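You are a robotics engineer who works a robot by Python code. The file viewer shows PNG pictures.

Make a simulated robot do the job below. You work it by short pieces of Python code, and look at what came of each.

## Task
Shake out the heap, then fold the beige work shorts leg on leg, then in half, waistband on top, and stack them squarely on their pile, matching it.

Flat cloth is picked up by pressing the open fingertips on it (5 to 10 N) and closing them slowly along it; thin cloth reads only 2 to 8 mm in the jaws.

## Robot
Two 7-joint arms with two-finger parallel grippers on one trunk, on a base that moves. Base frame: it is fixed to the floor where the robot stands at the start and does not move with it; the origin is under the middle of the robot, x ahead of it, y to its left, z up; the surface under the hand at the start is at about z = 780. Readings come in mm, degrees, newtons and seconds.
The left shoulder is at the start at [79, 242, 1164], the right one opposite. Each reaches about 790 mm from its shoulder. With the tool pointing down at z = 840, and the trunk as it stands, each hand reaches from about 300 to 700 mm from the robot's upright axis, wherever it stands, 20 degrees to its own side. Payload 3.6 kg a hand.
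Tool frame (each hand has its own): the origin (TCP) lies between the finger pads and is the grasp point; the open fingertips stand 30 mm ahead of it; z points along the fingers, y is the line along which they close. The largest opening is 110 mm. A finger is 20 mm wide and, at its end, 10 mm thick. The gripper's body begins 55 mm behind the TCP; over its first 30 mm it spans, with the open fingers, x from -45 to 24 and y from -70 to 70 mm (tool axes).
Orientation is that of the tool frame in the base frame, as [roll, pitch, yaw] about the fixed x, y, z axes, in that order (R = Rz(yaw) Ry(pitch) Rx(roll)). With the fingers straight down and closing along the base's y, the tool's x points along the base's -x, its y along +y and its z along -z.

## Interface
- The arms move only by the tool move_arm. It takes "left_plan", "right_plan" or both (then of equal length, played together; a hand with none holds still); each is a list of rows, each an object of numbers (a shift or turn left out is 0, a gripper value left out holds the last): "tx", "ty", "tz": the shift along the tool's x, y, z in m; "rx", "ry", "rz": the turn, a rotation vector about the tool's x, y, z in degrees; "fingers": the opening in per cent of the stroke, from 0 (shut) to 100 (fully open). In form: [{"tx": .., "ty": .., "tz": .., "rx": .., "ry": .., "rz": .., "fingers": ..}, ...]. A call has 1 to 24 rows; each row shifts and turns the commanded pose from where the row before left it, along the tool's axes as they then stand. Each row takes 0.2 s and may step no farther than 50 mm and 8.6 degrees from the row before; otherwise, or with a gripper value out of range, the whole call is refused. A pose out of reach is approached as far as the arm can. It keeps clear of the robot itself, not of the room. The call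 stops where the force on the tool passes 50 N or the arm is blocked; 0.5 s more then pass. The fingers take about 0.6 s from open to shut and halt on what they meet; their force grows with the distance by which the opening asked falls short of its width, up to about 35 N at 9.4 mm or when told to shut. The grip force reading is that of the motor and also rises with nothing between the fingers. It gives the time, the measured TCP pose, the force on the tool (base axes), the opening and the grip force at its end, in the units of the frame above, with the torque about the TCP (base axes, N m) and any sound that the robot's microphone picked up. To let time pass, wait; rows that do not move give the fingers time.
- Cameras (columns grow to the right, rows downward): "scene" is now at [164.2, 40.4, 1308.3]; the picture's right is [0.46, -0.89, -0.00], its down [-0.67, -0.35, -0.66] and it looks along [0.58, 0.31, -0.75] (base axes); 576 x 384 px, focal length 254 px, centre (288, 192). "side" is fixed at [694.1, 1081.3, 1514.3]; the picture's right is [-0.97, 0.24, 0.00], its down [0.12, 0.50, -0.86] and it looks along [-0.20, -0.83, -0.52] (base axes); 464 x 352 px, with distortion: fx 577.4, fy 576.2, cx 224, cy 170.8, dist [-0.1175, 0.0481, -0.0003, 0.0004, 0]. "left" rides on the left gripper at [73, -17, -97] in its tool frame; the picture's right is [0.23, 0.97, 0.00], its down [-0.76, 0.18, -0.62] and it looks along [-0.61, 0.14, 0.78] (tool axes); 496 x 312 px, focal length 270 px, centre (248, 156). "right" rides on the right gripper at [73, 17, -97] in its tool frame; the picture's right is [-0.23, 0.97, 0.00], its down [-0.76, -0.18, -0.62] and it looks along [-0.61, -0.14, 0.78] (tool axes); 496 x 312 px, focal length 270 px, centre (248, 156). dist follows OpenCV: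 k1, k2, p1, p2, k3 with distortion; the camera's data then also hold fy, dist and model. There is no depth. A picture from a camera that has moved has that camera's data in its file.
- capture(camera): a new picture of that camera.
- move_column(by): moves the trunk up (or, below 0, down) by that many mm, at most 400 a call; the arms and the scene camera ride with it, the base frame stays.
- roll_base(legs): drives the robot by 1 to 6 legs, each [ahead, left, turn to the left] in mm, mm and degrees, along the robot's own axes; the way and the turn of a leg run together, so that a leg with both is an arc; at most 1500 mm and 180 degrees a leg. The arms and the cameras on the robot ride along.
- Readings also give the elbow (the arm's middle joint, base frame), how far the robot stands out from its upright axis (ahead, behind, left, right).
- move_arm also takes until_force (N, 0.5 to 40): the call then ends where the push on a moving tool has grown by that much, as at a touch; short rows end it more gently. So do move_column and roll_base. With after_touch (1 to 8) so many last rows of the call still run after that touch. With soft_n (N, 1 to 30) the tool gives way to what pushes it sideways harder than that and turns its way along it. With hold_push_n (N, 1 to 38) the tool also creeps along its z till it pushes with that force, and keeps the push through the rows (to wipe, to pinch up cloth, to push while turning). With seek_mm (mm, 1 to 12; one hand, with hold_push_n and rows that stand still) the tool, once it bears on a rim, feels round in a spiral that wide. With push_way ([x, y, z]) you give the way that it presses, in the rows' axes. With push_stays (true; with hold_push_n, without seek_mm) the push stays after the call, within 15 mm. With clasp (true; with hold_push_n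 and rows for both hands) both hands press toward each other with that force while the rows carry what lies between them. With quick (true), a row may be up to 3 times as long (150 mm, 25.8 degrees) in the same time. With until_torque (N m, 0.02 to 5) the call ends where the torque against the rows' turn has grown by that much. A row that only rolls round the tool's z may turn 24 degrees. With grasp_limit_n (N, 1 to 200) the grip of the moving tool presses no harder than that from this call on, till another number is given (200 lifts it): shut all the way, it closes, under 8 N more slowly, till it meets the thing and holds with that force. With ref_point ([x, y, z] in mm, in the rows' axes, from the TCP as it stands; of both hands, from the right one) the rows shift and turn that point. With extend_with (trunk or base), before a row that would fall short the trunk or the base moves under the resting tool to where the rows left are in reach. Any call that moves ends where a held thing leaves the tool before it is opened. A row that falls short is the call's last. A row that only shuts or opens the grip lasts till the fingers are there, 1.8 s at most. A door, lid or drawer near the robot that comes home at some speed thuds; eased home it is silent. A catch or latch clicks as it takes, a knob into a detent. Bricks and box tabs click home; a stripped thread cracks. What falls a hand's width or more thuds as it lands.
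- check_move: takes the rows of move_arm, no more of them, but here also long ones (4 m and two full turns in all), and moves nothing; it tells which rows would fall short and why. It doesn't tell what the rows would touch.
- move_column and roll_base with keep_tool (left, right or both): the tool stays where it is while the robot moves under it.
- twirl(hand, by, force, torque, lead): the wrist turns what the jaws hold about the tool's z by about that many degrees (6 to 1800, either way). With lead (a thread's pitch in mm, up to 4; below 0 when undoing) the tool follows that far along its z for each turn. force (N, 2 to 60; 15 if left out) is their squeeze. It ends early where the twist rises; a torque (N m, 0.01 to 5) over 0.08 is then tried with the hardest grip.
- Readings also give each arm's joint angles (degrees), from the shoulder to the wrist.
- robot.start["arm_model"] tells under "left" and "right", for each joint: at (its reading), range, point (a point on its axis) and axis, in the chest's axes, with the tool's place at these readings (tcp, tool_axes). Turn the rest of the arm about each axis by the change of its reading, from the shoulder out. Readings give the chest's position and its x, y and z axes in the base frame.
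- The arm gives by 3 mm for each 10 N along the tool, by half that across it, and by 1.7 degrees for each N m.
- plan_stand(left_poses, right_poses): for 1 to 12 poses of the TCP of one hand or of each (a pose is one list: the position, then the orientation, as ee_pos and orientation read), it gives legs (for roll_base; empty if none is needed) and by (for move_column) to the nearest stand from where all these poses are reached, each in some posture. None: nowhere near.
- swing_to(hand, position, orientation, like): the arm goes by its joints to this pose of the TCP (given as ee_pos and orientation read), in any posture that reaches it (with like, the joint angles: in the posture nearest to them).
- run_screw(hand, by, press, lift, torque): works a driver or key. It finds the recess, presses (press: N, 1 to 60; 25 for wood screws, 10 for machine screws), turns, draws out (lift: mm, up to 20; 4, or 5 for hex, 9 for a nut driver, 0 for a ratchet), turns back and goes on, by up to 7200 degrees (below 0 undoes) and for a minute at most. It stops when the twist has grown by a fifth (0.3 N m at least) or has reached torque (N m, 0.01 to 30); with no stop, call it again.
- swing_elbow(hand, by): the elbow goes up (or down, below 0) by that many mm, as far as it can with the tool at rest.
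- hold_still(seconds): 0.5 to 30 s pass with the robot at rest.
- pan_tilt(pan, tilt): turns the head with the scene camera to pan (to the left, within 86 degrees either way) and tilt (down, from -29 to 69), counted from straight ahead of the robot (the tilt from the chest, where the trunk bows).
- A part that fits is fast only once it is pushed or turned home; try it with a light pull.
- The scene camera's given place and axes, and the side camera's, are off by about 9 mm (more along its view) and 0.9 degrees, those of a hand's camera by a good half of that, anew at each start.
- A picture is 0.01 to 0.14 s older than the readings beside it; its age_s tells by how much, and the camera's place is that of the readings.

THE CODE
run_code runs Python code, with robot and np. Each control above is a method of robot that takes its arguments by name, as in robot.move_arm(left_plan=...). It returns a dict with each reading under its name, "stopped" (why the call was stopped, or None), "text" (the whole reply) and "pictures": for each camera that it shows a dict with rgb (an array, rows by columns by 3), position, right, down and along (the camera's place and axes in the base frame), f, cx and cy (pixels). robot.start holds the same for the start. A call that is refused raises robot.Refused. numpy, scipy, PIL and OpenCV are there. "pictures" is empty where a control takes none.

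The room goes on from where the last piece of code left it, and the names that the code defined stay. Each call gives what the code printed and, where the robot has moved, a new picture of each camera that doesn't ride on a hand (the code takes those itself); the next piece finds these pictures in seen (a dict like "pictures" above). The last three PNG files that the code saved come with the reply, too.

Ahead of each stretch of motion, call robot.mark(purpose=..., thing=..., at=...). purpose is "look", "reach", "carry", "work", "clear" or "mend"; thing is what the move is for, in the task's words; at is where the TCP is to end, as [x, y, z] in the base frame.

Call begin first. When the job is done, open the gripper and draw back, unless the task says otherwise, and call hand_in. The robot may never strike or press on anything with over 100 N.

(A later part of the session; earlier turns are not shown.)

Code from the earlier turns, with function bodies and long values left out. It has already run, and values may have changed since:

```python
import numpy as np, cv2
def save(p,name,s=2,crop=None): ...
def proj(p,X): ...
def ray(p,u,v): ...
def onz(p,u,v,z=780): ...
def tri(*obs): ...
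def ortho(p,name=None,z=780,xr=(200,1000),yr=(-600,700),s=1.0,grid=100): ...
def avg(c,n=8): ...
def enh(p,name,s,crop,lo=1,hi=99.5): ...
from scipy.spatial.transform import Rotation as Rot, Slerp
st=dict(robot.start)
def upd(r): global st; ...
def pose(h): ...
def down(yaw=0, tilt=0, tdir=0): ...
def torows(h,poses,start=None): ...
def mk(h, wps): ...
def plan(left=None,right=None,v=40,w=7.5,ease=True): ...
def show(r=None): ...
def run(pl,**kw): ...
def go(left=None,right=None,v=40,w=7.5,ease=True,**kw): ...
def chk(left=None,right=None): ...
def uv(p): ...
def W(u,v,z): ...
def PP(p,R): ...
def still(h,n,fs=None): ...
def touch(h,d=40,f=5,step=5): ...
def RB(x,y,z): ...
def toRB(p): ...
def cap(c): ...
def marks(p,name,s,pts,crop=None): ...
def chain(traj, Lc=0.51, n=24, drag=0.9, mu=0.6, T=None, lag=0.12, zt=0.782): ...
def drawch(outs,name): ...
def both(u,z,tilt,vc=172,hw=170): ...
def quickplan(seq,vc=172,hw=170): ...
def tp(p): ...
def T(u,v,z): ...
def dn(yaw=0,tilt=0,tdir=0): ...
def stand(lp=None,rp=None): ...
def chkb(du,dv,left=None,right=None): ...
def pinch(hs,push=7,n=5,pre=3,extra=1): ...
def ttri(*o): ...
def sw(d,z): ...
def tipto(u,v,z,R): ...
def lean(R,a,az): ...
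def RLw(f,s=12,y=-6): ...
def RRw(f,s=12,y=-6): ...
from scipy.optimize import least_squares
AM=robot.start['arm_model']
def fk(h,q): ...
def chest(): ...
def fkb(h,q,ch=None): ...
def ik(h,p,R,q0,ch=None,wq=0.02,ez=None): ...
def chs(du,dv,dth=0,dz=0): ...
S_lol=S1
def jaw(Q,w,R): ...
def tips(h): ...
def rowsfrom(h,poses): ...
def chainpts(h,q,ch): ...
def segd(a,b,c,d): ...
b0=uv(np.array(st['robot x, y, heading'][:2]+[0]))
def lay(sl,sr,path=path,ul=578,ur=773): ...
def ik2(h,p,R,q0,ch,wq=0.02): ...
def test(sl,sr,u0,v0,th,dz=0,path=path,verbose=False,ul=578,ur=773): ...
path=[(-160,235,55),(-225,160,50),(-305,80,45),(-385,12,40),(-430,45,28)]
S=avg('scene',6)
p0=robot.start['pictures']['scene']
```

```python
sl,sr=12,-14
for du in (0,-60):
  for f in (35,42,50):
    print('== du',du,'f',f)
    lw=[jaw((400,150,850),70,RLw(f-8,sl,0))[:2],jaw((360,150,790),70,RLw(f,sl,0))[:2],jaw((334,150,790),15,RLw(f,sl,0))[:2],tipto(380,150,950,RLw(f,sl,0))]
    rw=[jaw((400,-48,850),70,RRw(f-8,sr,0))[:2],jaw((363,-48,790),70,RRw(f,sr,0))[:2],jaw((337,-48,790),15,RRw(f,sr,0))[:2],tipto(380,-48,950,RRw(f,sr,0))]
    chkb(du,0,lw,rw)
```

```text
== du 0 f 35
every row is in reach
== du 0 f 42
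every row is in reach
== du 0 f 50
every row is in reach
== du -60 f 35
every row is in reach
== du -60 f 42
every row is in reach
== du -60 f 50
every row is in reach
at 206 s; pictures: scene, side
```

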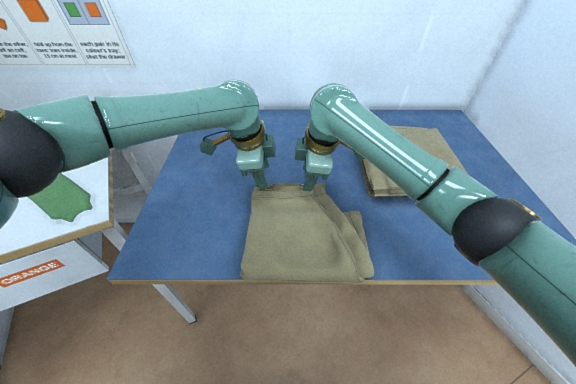

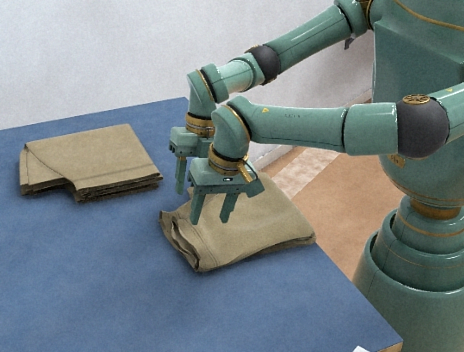

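```python
def rel(p,R,u0,v0,th):
    # world pose at future stand -> the same robot-relative pose at the present stand
    o=np.array(list(st['robot x, y, heading'][:2])+[0]); hd=st['robot x, y, heading'][2]-9.3
    Q=Rot.from_euler('z',hd-th,degrees=True)
    return o+Q.apply(p-T(u0,v0,0)),Q*R
f=50
ql=np.array(st['left_joint angles']);qr=np.array(st['right_joint angles'])
for Q_,w_ in(((360,790),70),((334,790),15)):
    a=jaw((Q_[0],150,Q_[1]),w_,RLw(f,sl,0)); b=jaw((Q_[0]+3,-48,Q_[1]),w_,RRw(f,sr,0))
    ql,e1=ik2('left',a[0],a[1],ql,chest()); qr,e2=ik2('right',b[0],b[1],qr,chest())
    A=chainpts('left',ql,chest());B=chainpts('right',qr,chest())
    print(ql,qr,e1,e2,[uv(A[i]).round() for i in(3,5)],[uv(B[i]).round() for i in(3,5)])
path=[(-160,235,55),(-225,160,50),(-305,80,45),(-385,12,40),(-430,45,28)]
for (u0,v0,th) in((120,-440,8),(130,-440,8),(130,-420,6),(130,-470,12)):
    lw=[jaw((334,150,790),15,RLw(f,sl,0))[:2],tipto(370,150,920,RLw(f,sl,0)),tipto(450,150,1030,RLw(f,sl,0))]
    rw=[jaw((337,-48,790),15,RRw(f,sr,0))[:2],tipto(370,-48,920,RRw(f,sr,0)),tipto(450,-48,1030,RRw(f,sr,0))]
    L=[(rel(*a,u0,v0,th),rel(*b,u0,v0,th)) for a,b in lay(sl,sr,path,578,776)]
    tl=uv(L[0][0][0]+30*L[0][0][1].apply([0,0,1])); tr=uv(L[0][1][0]+30*L[0][1][1].apply([0,0,1])); c1=(tl+tr)/2; c0=np.array([450,51,1030])
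    for t in(1/3,2/3):
        a=(90-th)*t; c=c0+(c1-c0)*t; e=np.array([-np.sin(np.radians(a)),np.cos(np.radians(a)),0])*99
        lw.append(tipto(*(c+e),RLw(f+5*t,sl,a))); rw.append(tipto(*(c-e),RRw(f+5*t,sr,a)))
    lw+=[a for a,b in L]; rw+=[b for a,b in L]
    print((u0,v0,th),c1.round()); chk(lw,rw)
```

```text
[  61.   34. -108.  125.   17.  -96.   44.] [  37.   28.  -82.  120.   26. -130.   39.] 0.02757211868830177 0.016579456522247925 [array([208., 474., 974.]), array([173., 196., 903.])] [array([ 136., -282.,  898.]), array([177.,   4., 899.])]
[  61.   35. -106.  129.   20. -101.   44.] [  35.   28.  -79.  125.   28. -136.   39.] 0.001977632802151229 0.002165952851042159 [array([207., 478., 977.]), array([168., 197., 923.])] [array([ 129., -282.,  895.]), array([169.,   3., 922.])]
(120, -440, 8) [ 511.  282. 1055.]
every row is in reach
(130, -440, 8) [ 501.  284. 1055.]
every row is in reach
(130, -420, 6) [ 491.  284. 1055.]
every row is in reach
(130, -470, 12) [ 520.  272. 1055.]
every row is in reach
at 206 s; pictures: scene, side
```

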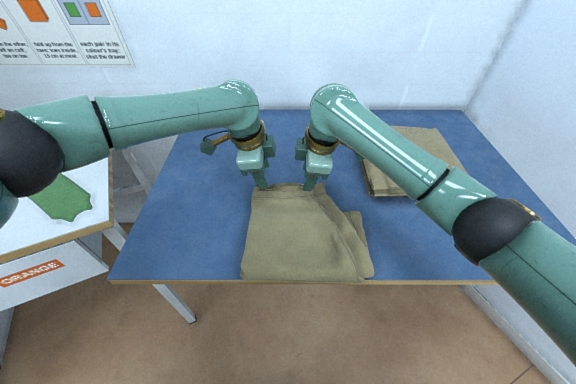

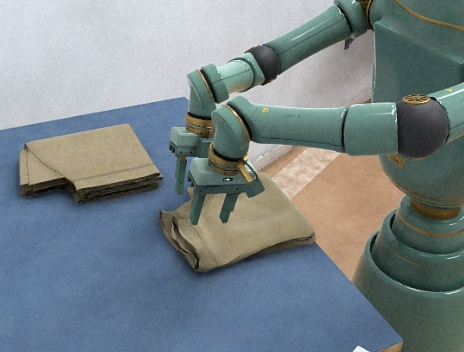

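```python
f=46; vl,vr=148,-46
lw=[jaw((450,vl,905),66,RLw(30,sl,0)),jaw((378,vl,885),82,RLw(42,sl,0)),jaw((360,vl,845),84,RLw(f,sl,0))]
rw=[jaw((450,-10,905),66,RRw(30,-4,0)),jaw((381,vr+3,885),82,RRw(42,sr,0)),jaw((363,vr,845),84,RRw(f,sr,0))]
robot.mark(purpose='reach',thing='folded beige work shorts, at the crosswise fold',at=[float(x) for x in jaw((360,vl,790),84,RLw(f,sl,0))[0]])
r=go(lw,rw,v=38,w=6.5)
print(tips('left'),tips('right'))
L=avg('left',4);R_=avg('right',4)
save(L,'L.png',2);save(R_,'R.png',2)
```

```text
left [279.9, 201.4, 835.8] [133.3, 8.6, 90.5] F [-0.7, 0.0, -0.6] w 84.4 gf 0.1 J [82.1, 29.4, -120.0, 134.2, 36.1, -103.4, 59.6]
right [314.2, 12.4, 835.9] [-133.2, -9.8, -91.0] F [-0.1, 0.9, 0.7] w 84.0 gf 0.0 J [72.9, 24.6, -109.1, 129.1, 76.1, -150.8, 83.1]
t 208.7 stopped None
  > left joints allow a turn about the tool's z of: [260.0, -220.0]
  > right joints allow a turn about the tool's z of: [200.0, -270.0]
(array([300.6, 147. , 785.1]), array([359.2, 147.3, 845.8])) (array([303.7, -45.9, 785.5]), array([362.2, -45.9, 845.8]))
at 209 s; pictures: scene, side, L.png, R.png
```

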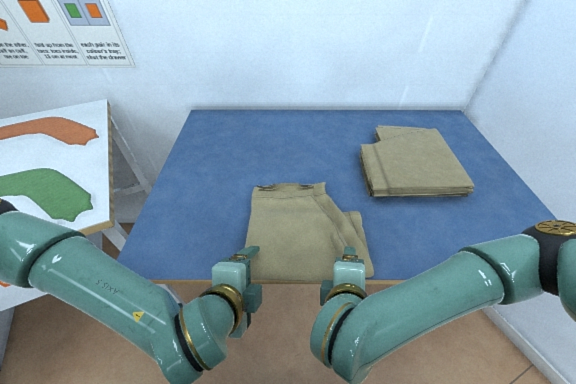

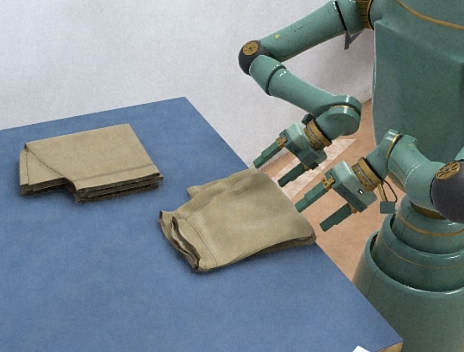

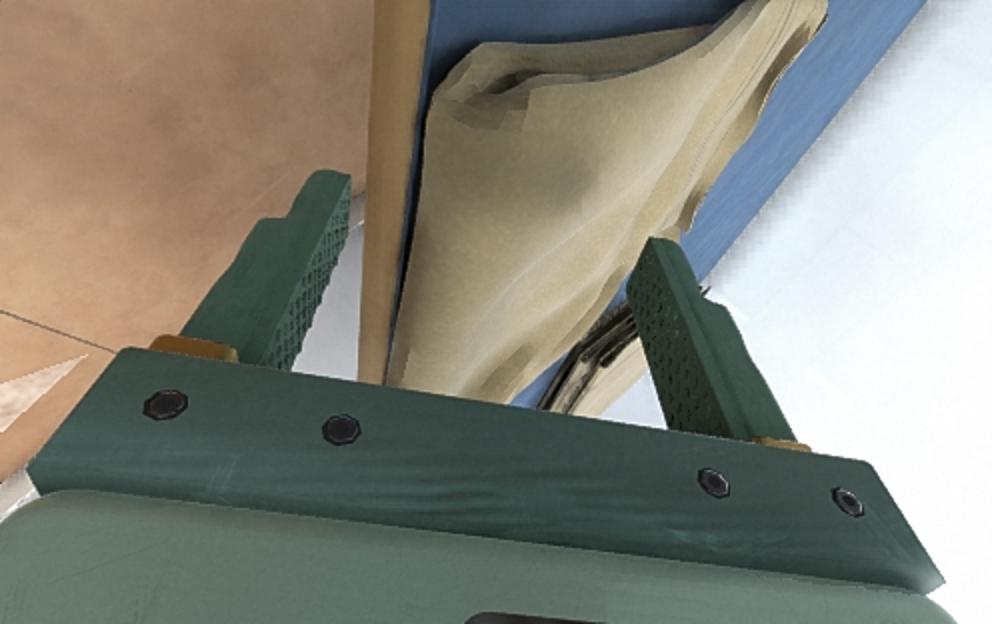

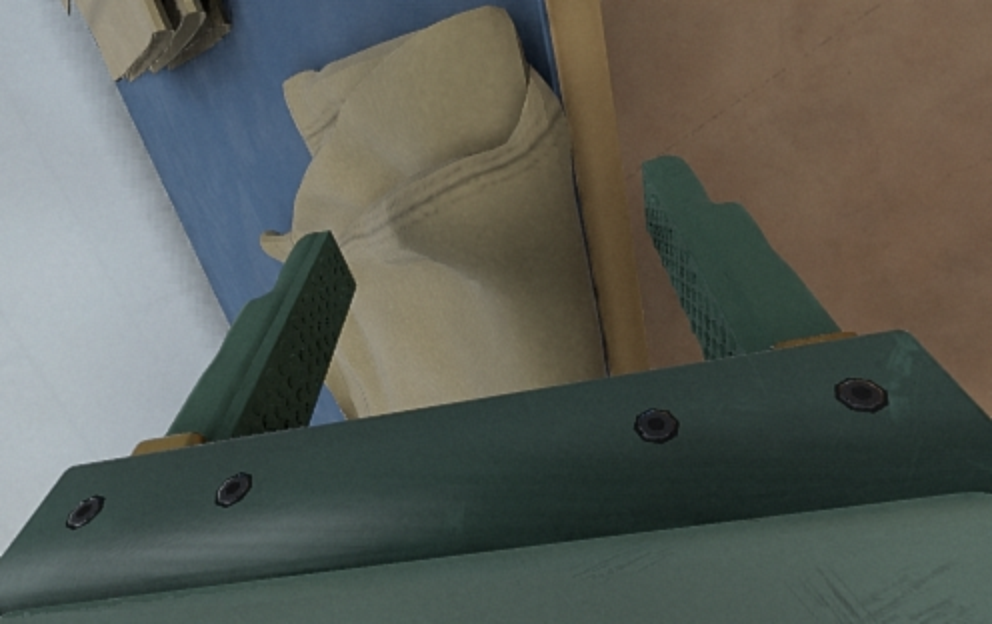

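```python
S_pk=avg('scene',8); D_pk=avg('side',8)
for nm,p,top,bot in(('L',L,[(431,0),(418,130),(403,240),(385,380)],[(373,0),(366,200),(359,380)]),('R',R_,[(545,0),(560,100),(610,375)],[(602,0),(620,150),(649,370)])):
    print(nm,'top',[uv(onz(p,a/2,b/2,779)).round() for a,b in top],'bot',[uv(onz(p,a/2,b/2,754)).round() for a,b in bot], uv(p['position']).round())
ortho(tp(S_pk),'o1.png',z=795,xr=(280,620),yr=(-160,240),s=2.5,grid=50)
ortho(tp(S_pk),'o2.png',z=820,xr=(500,900),yr=(-470,-90),s=2.5,grid=50)
ortho(tp(D_pk),'o3.png',z=820,xr=(500,900),yr=(-470,-90),s=2.5,grid=50)
```

```text
L top [array([329., 191., 779.]), array([330., 156., 779.]), array([330., 113., 779.]), array([330.,  20., 779.])] bot [array([331., 180., 754.]), array([332., 110., 754.]), array([334., -18., 754.])] [240. 245. 879.]
R top [array([ 336., -100.,  779.]), array([336., -74., 779.]), array([334.,  20., 779.])] bot [array([336., -98., 754.]), array([337., -54., 754.]), array([337.,  32., 754.])] [219. -86. 902.]
at 209 s; pictures: o1.png, o2.png, o3.png
```

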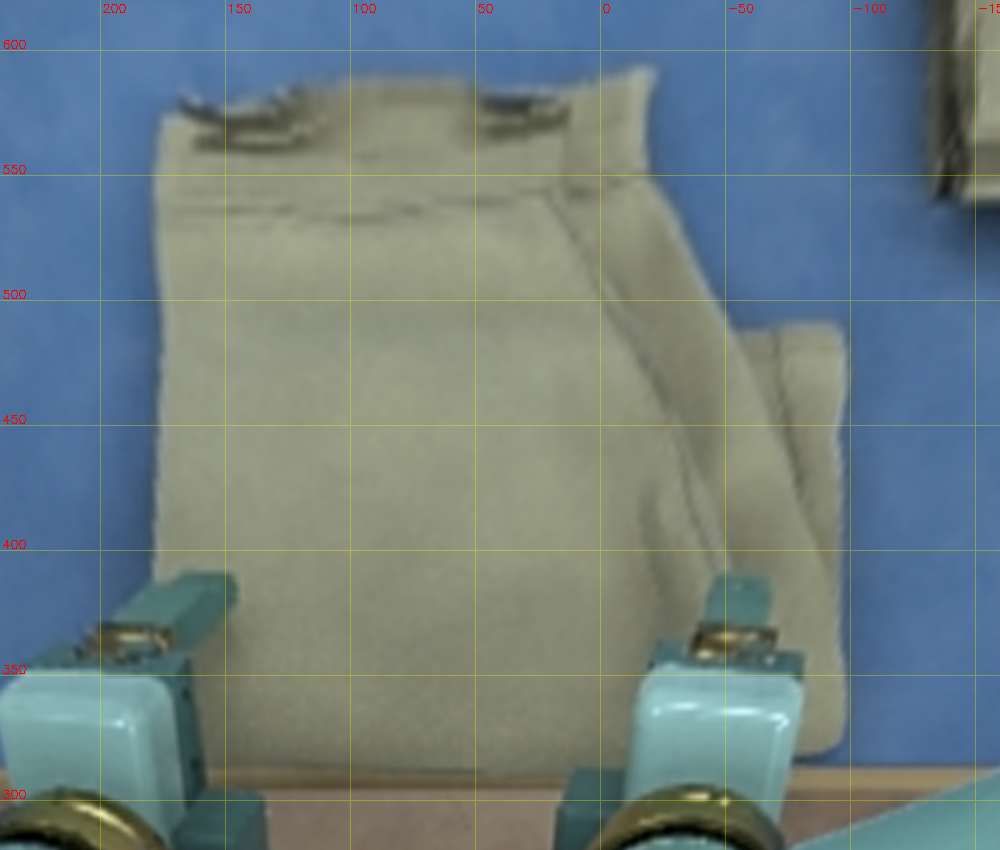

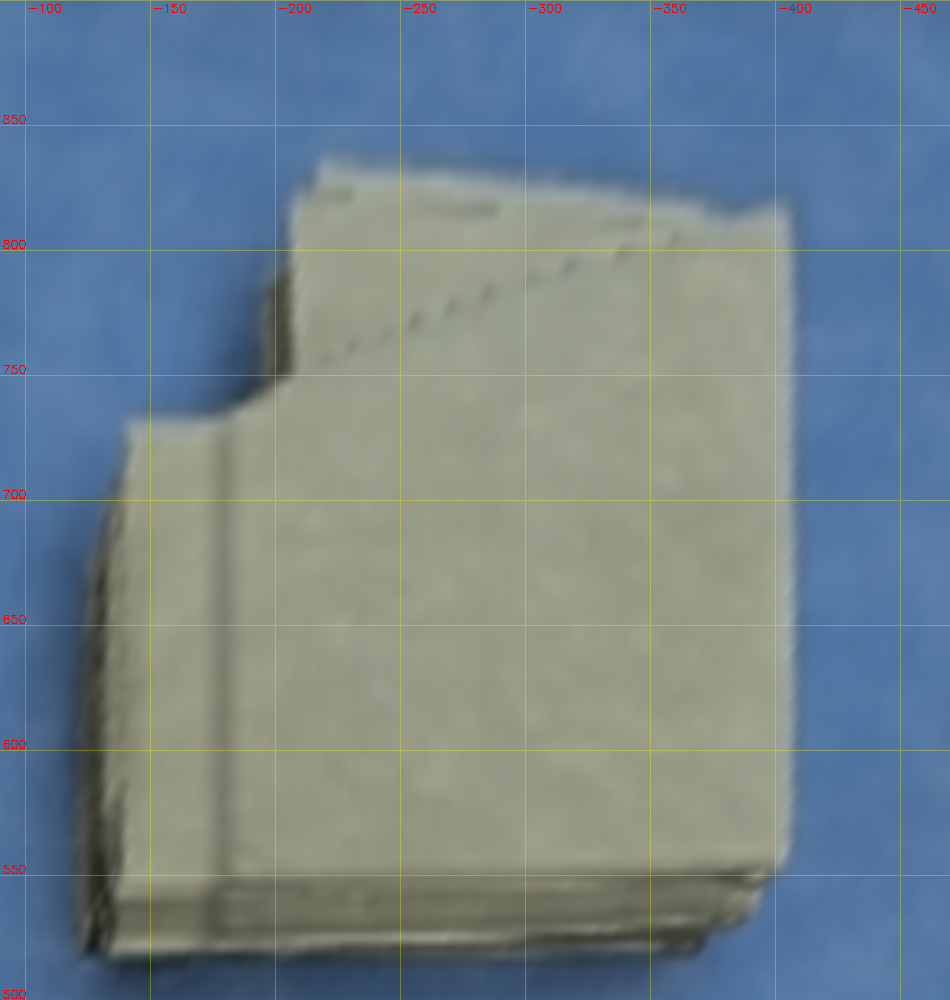

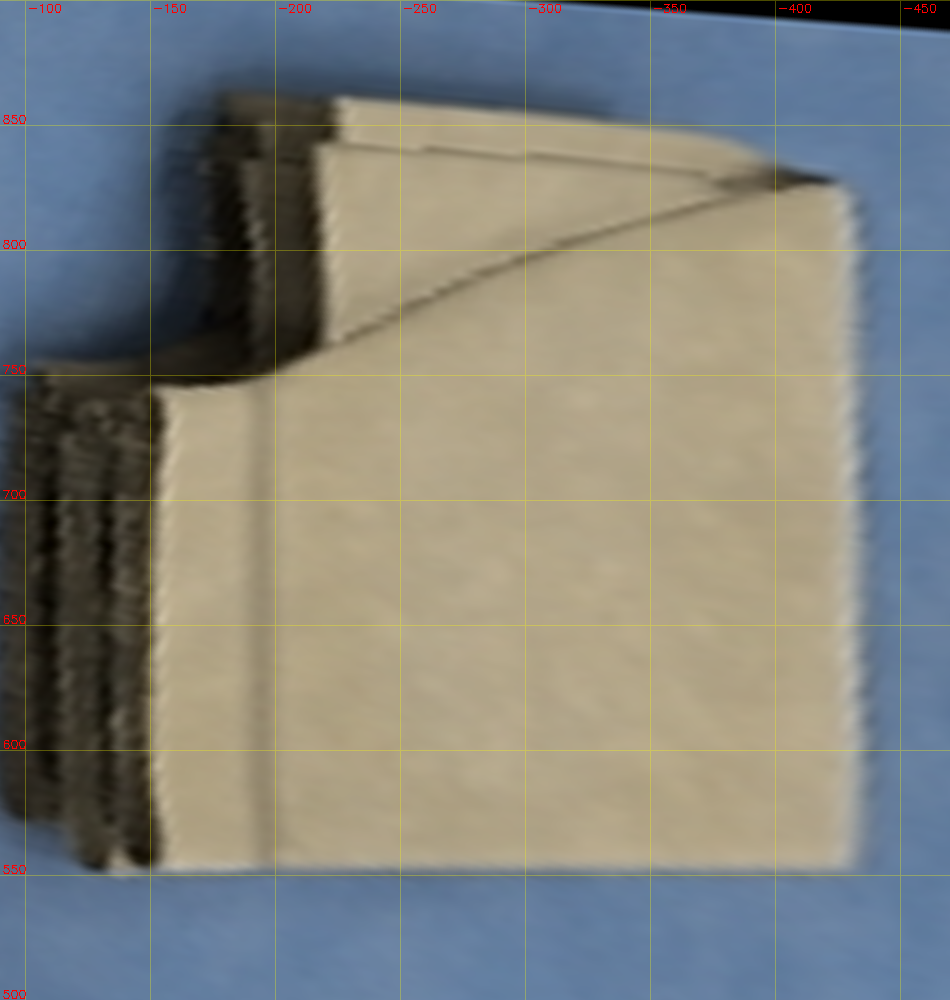

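```python
eL,eR=330,335
w0=78
F0={h:np.array(st[h+'_force']) for h in('left','right')}
zs=[830,815,805,799,794,790,786,783]
pl={'left_plan':rowsfrom('left',[jaw((eL+30,vl,z),w0,RLw(f,sl,0)) for z in zs]),
    'right_plan':rowsfrom('right',[jaw((eR+30,vr,z+2),w0,RRw(f,sr,0)) for z in zs])}
r=upd(robot.move_arm(**pl,until_force=3)); show(r)
print(tips('left'),tips('right'))
L=cap('left');R_=cap('right')
save(L,'L.png',2);save(R_,'R.png',2)
```

```text
left [283.5, 202.7, 781.4] [133.1, 8.0, 90.4] F [-0.3, 0.3, 0.8] w 77.7 gf 0.6 J [77.4, 27.4, -124.1, 125.2, 26.9, -97.1, 59.6]
right [319.5, 13.3, 783.1] [-132.7, -9.7, -90.7] F [-0.6, 0.7, 2.5] w 78.1 gf 0.7 J [70.4, 23.3, -114.8, 120.6, 59.8, -135.8, 74.6]
t 211.9 stopped stopped in row 8 (right hand): the force on the tool changed by as much as was asked; the commanded pose now lies on the row's line, as far along as the tool got
  > left joints allow a turn about the tool's z of: [260.0, -220.0]
  > right joints allow a turn about the tool's z of: [200.0, -270.0]
  > stopped in row 8 (right hand): the force on the tool changed by as much as was asked; the commanded pose now lies on the row's line, as far along as the tool got
(array([306.9, 148.2, 733. ]), array([360.6, 147.8, 789.2])) (array([311.6, -45.9, 734.8]), array([365.5, -45.5, 791.3]))
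at 212 s; pictures: scene, side, L.png, R.png
```

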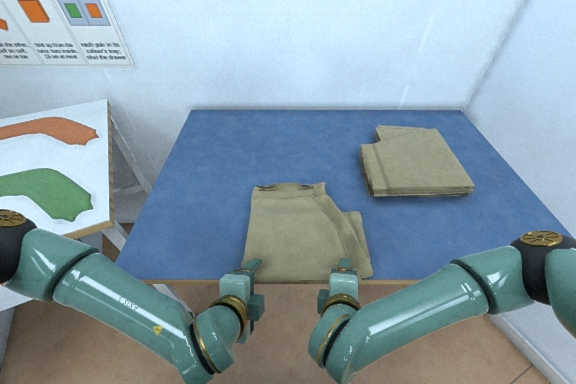

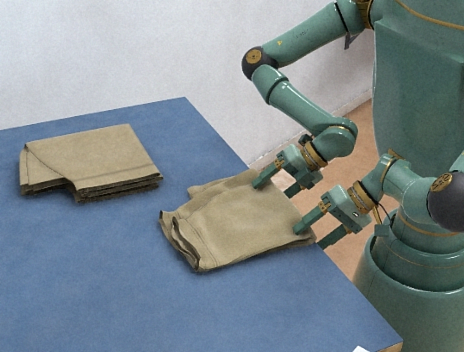

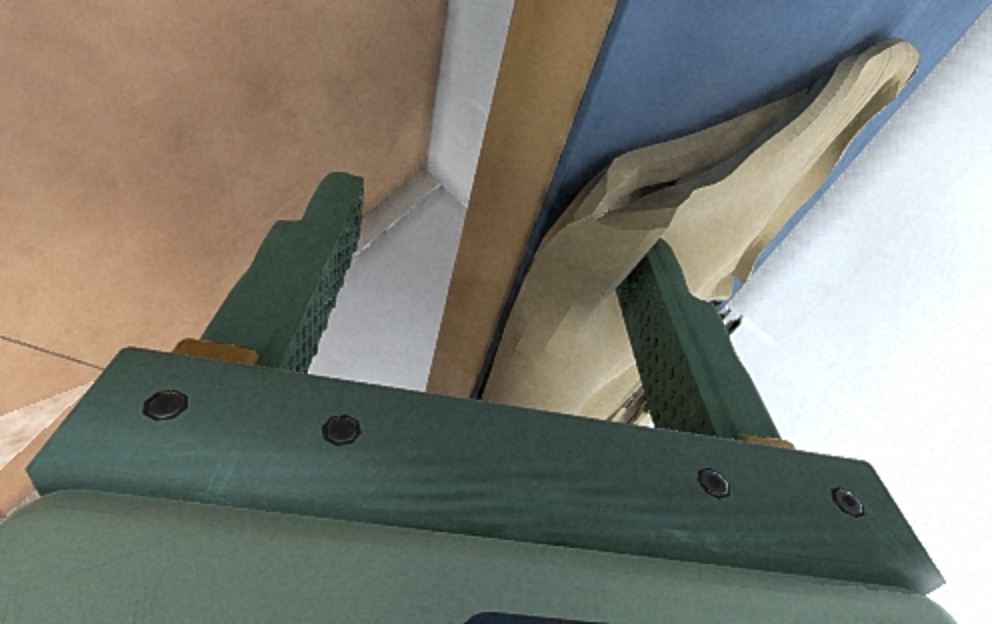

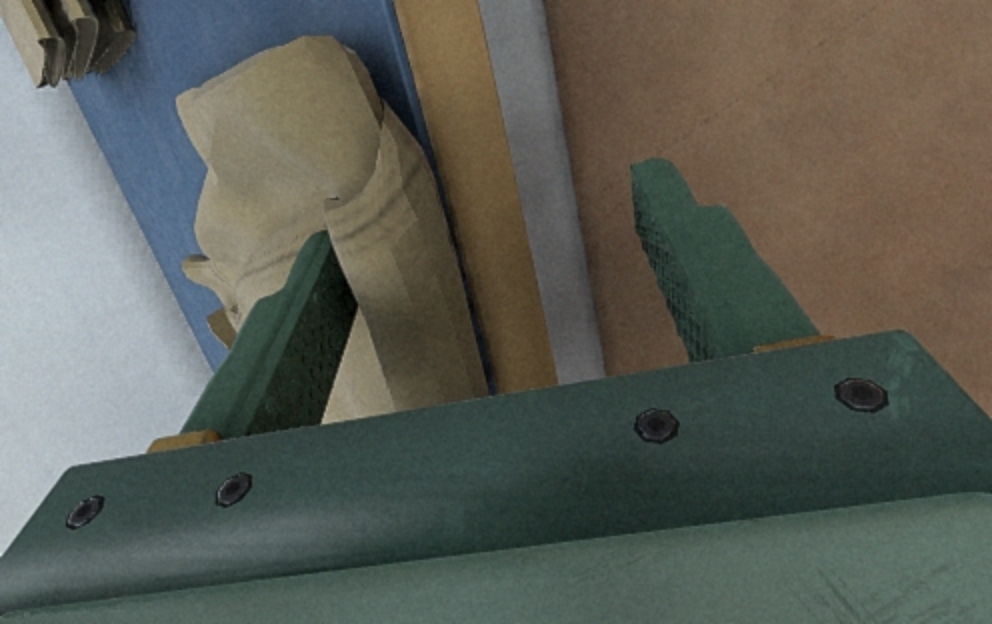

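```python
zL,zR=787.3,790.0
seq=[(27,76),(21,72),(14,67),(8,62),(6,60)]
robot.mark(purpose='reach',thing='folded beige work shorts, at the crosswise fold',at=[float(x) for x in jaw((eL+6,vl,zL),14,RLw(f,sl,0))[0]])
pl={'left_plan':rowsfrom('left',[jaw((eL+d,vl,zL),w_,RLw(f,sl,0)) for d,w_ in seq]),
    'right_plan':rowsfrom('right',[jaw((eR+d,vr,zR),w_,RRw(f,sr,0)) for d,w_ in seq])}
r=upd(robot.move_arm(**pl)); show(r)
print(tips('left'),tips('right'))
L=cap('left');R_=cap('right')
save(L,'L.png',2);save(R_,'R.png',2)
```

```text
left [264.8, 199.9, 786.0] [133.6, 8.5, 90.8] F [0.8, -0.4, 1.8] w 60.1 gf 0.9 J [75.0, 28.1, -123.2, 128.3, 27.4, -101.6, 60.9]
right [302.2, 9.9, 789.2] [-133.3, -9.3, -90.6] F [1.1, 1.7, 3.7] w 60.5 gf 0.9 J [67.9, 24.1, -113.4, 124.0, 62.6, -142.0, 78.4]
t 213.4 stopped None
  > left joints allow a turn about the tool's z of: [260.0, -220.0]
  > right joints allow a turn about the tool's z of: [200.0, -270.0]
(array([293.7, 148.1, 744. ]), array([335.6, 148.4, 787.1])) (array([299.7, -46. , 747.2]), array([341.8, -46.2, 790.6]))
at 213 s; pictures: scene, side, L.png, R.png
```

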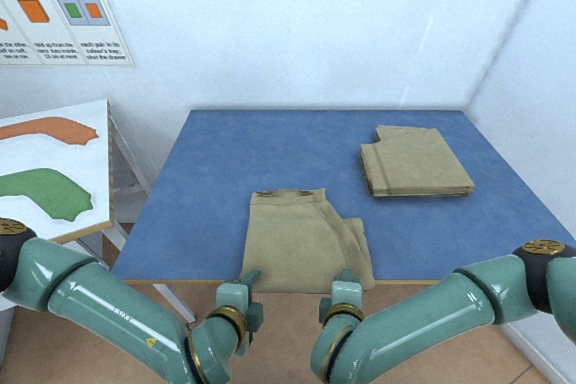

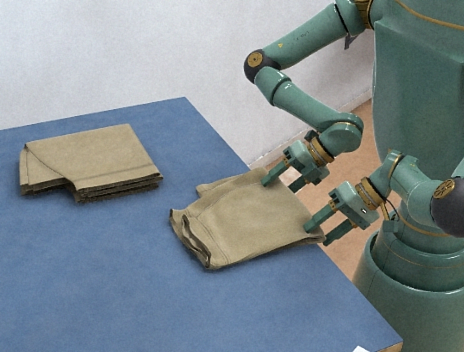

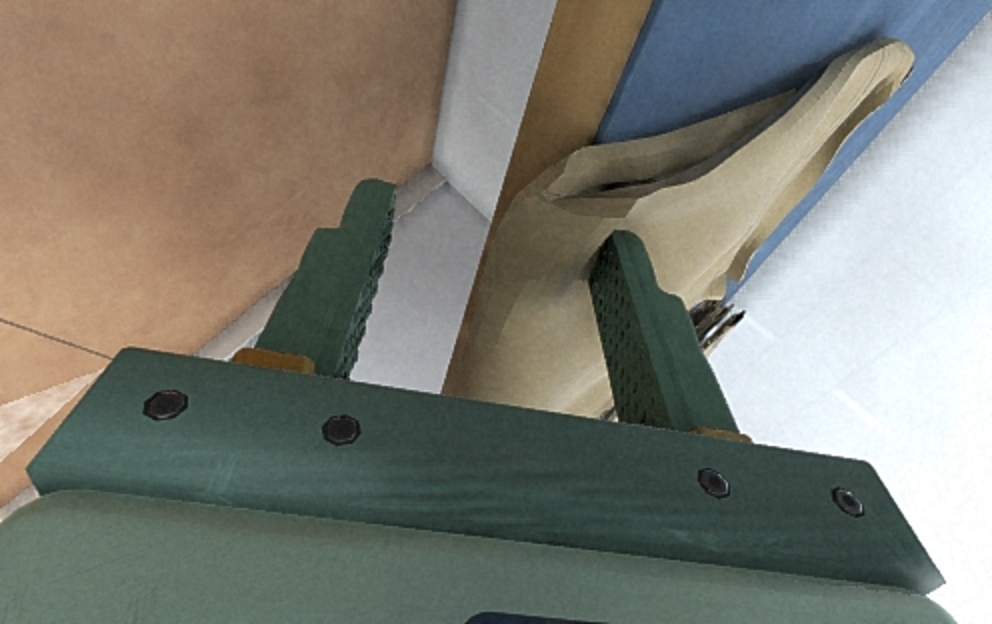

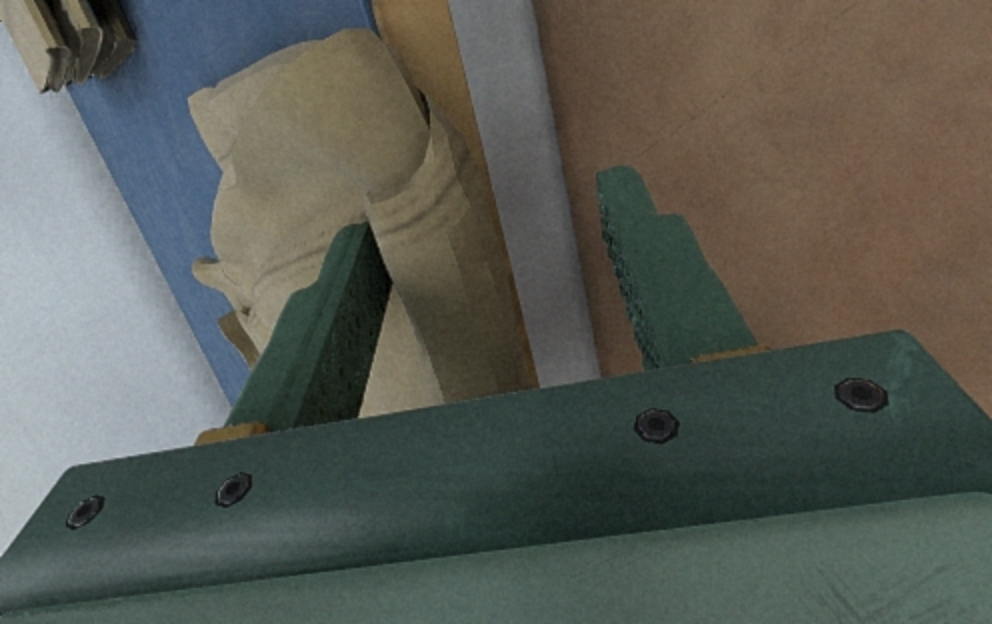

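```python
seq=[(5,0,52),(4,0,44),(4,0,36),(4,0.5,28),(4,1,21),(4,1.5,15)]
def rws(h,e,v_,z,R):
    ps=[jaw((e+d,v_,z+dz),w_,R) for d,dz,w_ in seq]; p=ps[-1][0]
    return rowsfrom(h,ps+[(p,R,0),(p,R,0),(p,R,0)])
r=upd(robot.move_arm(left_plan=rws('left',eL,vl,zL,RLw(f,sl,0)),right_plan=rws('right',eR,vr,zR,RRw(f,sr,0)))); show(r)
print(tips('left'),tips('right'))
L=cap('left');R_=cap('right')
save(L,'L.png',2);save(R_,'R.png',2)
```

```text
left [278.5, 202.0, 805.4] [133.3, 8.4, 90.7] F [-0.3, -0.2, 3.0] w 14.9 gf 32.4 J [78.5, 28.6, -121.9, 129.7, 30.6, -100.7, 59.5]
right [314.5, 13.2, 808.8] [-132.8, -9.6, -91.1] F [0.0, 1.5, 11.8] w 9.7 gf 34.5 J [69.3, 24.6, -110.1, 125.1, 66.3, -144.3, 77.5]
t 216.0 stopped None
  > left joints allow a turn about the tool's z of: [260.0, -220.0]
  > right joints allow a turn about the tool's z of: [200.0, -270.0]
(array([323.5, 148.1, 779.7]), array([333.8, 148.1, 790.4])) (array([330.2, -45.1, 785.2]), array([336.9, -45.1, 792.2]))
at 216 s; pictures: scene, side, L.png, R.png
```

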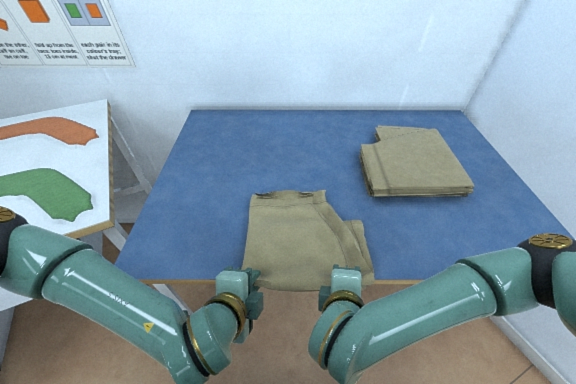

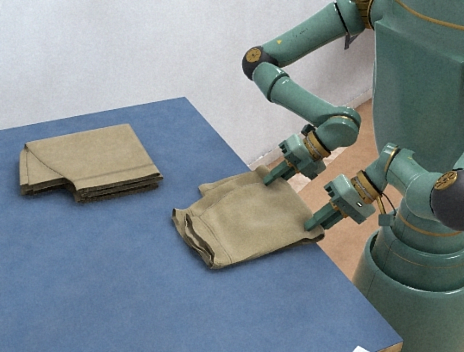

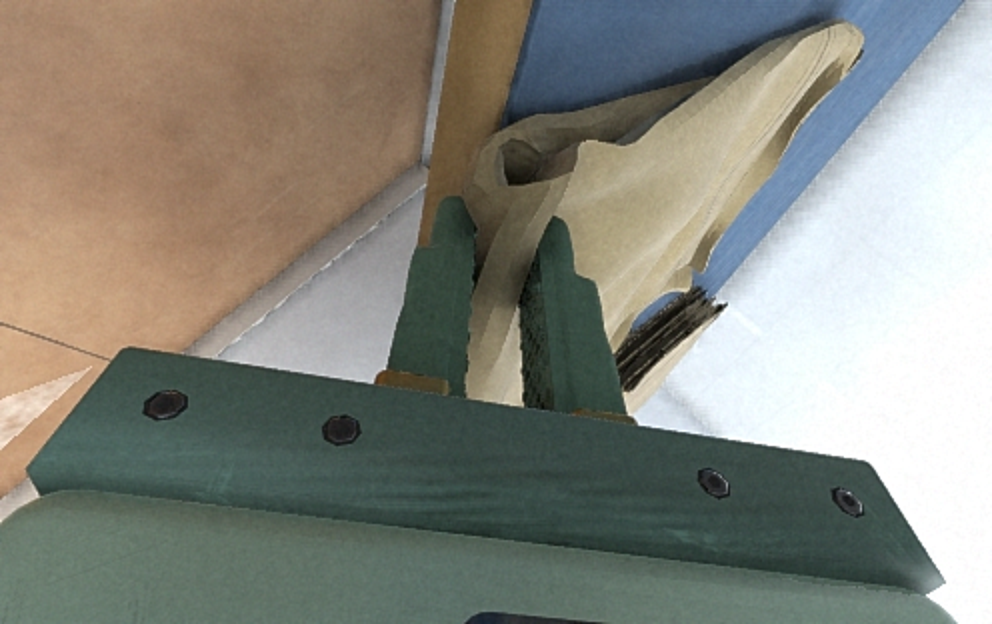

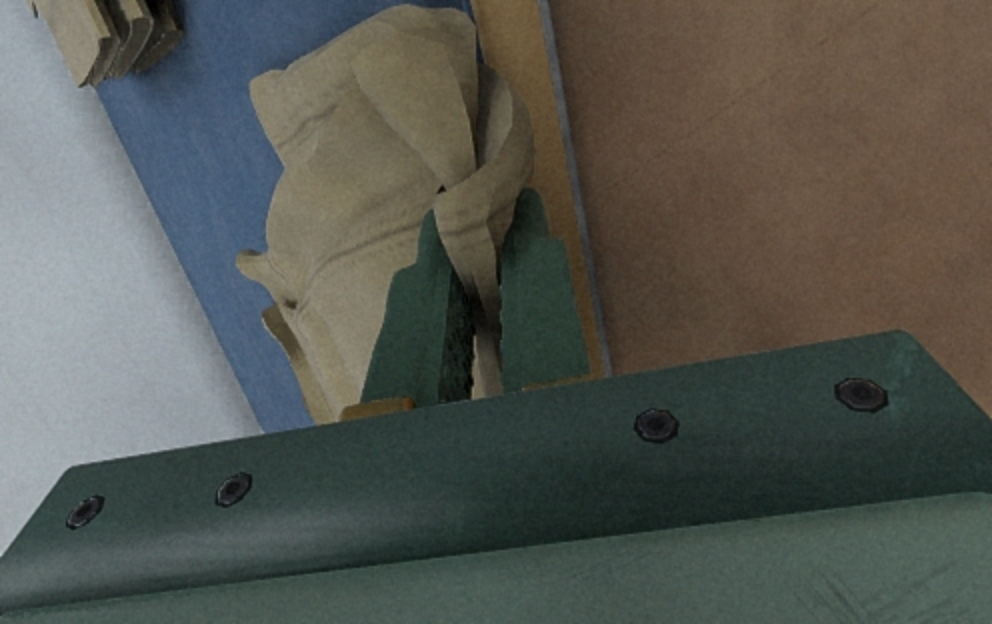

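```python
def tipc(h):
    p,R=pose(h); return uv(p+30*R.apply([0,0,1]))
a,b=tipc('left'),tipc('right'); print(a,b)
robot.mark(purpose='carry',thing='folded beige work shorts, to their pile',at=[float(x) for x in tipto(413,293,1055,RLw(55,sl,82))[0]])
lw=[tipto(a[0]+1,a[1],a[2]+18,RLw(f,sl,0)),tipto(340,a[1],860,RLw(f,sl,0))]
rw=[tipto(b[0]+1,b[1],b[2]+18,RRw(f,sr,0)),tipto(344,b[1],862,RRw(f,sr,0))]
r=go(lw,rw,v=20)
L=avg('left',3);R_=avg('right',3); D=avg('side',3)
save(L,'L.png',2);save(R_,'R.png',2); enh(D,'D.png',5,(150,130,350,290))
```

```text
[328.6 148.1 785. ] [333.5 -45.1 788.7]
left [290.9, 203.5, 878.5] [133.7, 8.4, 90.8] F [0.2, -1.1, -1.3] w 14.5 gf 30.0 J [86.9, 31.1, -114.5, 138.1, 45.1, -105.0, 57.1]
right [325.9, 14.2, 879.1] [-133.8, -9.9, -90.9] F [-0.4, 2.2, -0.6] w 8.2 gf 31.5 J [83.3, 23.9, -109.2, 132.8, 87.6, -150.8, 86.6]
t 217.3 stopped None
  > left joints allow a turn about the tool's z of: [260.0, -210.0]
  > right joints allow a turn about the tool's z of: [80.0, -260.0]
at 219 s; pictures: scene, side, L.png, R.png, D.png
```

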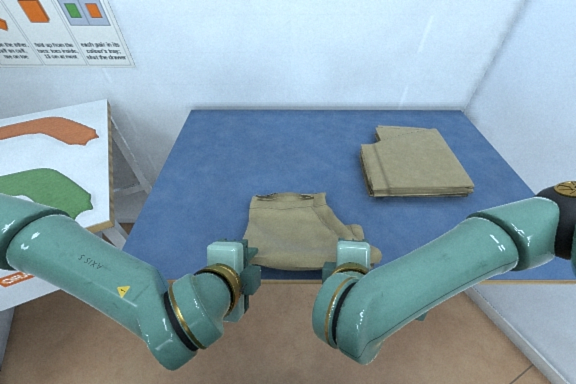

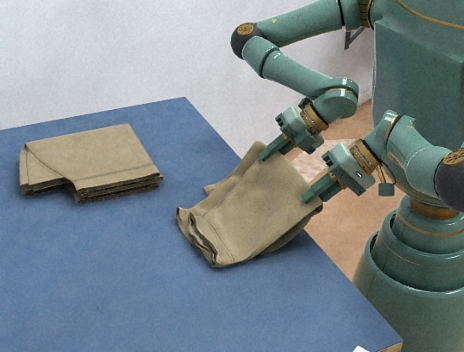

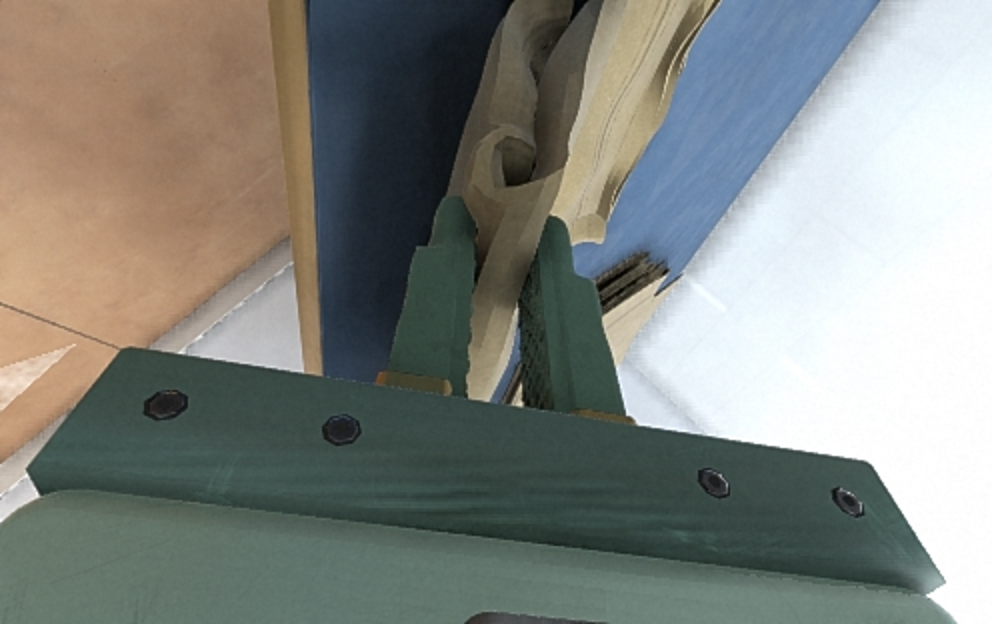

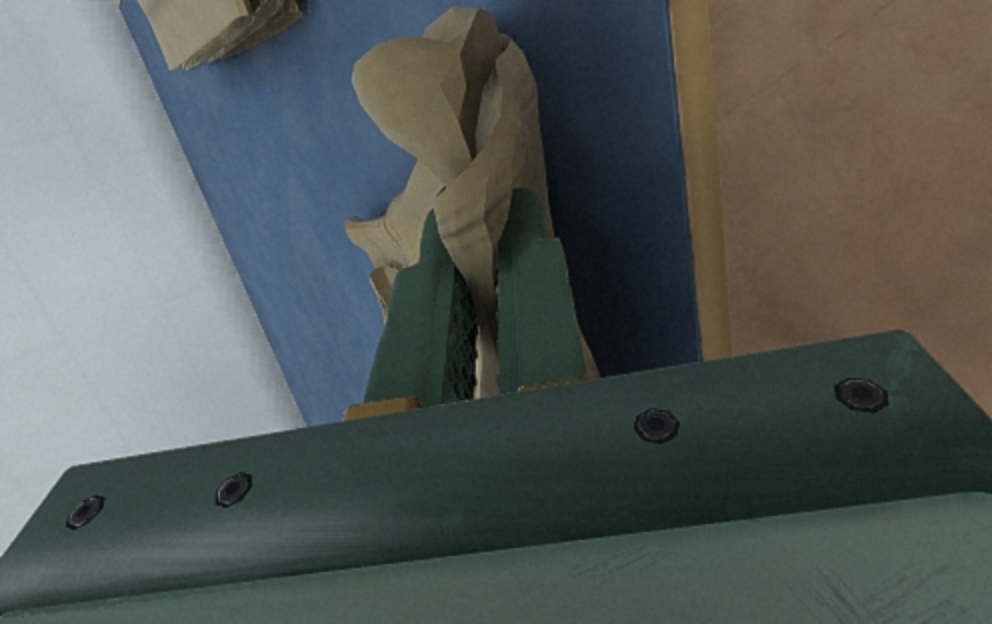

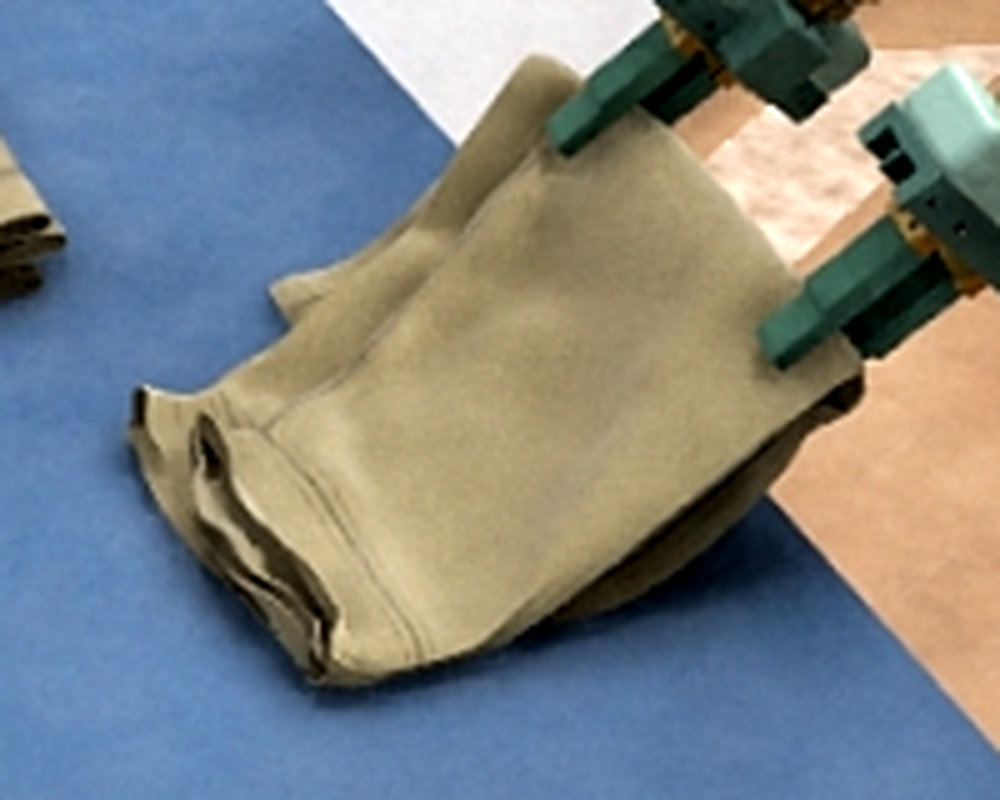

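```python
a,b=tipc('left'),tipc('right')
lw=[tipto(378,a[1]+2,940,RLw(f,sl,0)),tipto(440,a[1]+8,1010,RLw(f+1,sl,0)),tipto(475,a[1]+15,1050,RLw(f+2,sl,0))]
rw=[tipto(382,b[1]+2,942,RRw(f,sr,0)),tipto(444,b[1]+8,1012,RRw(f+1,sr,0)),tipto(479,b[1]+15,1052,RRw(f+2,sr,0))]
r=go(lw,rw,v=26)
L=avg('left',3);R_=avg('right',3); D=avg('side',3); S=avg('scene',3)
save(L,'L.png',2);save(R_,'R.png',2); enh(D,'D.png',4,(120,20,370,290))
```

```text
left [419.1, 239.3, 1070.0] [131.1, 7.6, 90.4] F [-0.3, -1.0, -1.6] w 14.5 gf 30.5 J [111.7, 38.0, -94.8, 123.8, 75.9, -86.4, 23.9]
right [455.3, 51.1, 1070.5] [-131.2, -9.5, -91.2] F [-0.3, 1.6, -0.9] w 8.2 gf 31.2 J [104.6, 24.7, -87.1, 115.4, 98.3, -135.6, 49.5]
t 221.9 stopped None
  > left joints allow a turn about the tool's z of: [220.0, -150.0]
  > right joints allow a turn about the tool's z of: [120.0, -230.0]
at 224 s; pictures: scene, side, L.png, R.png, D.png
```

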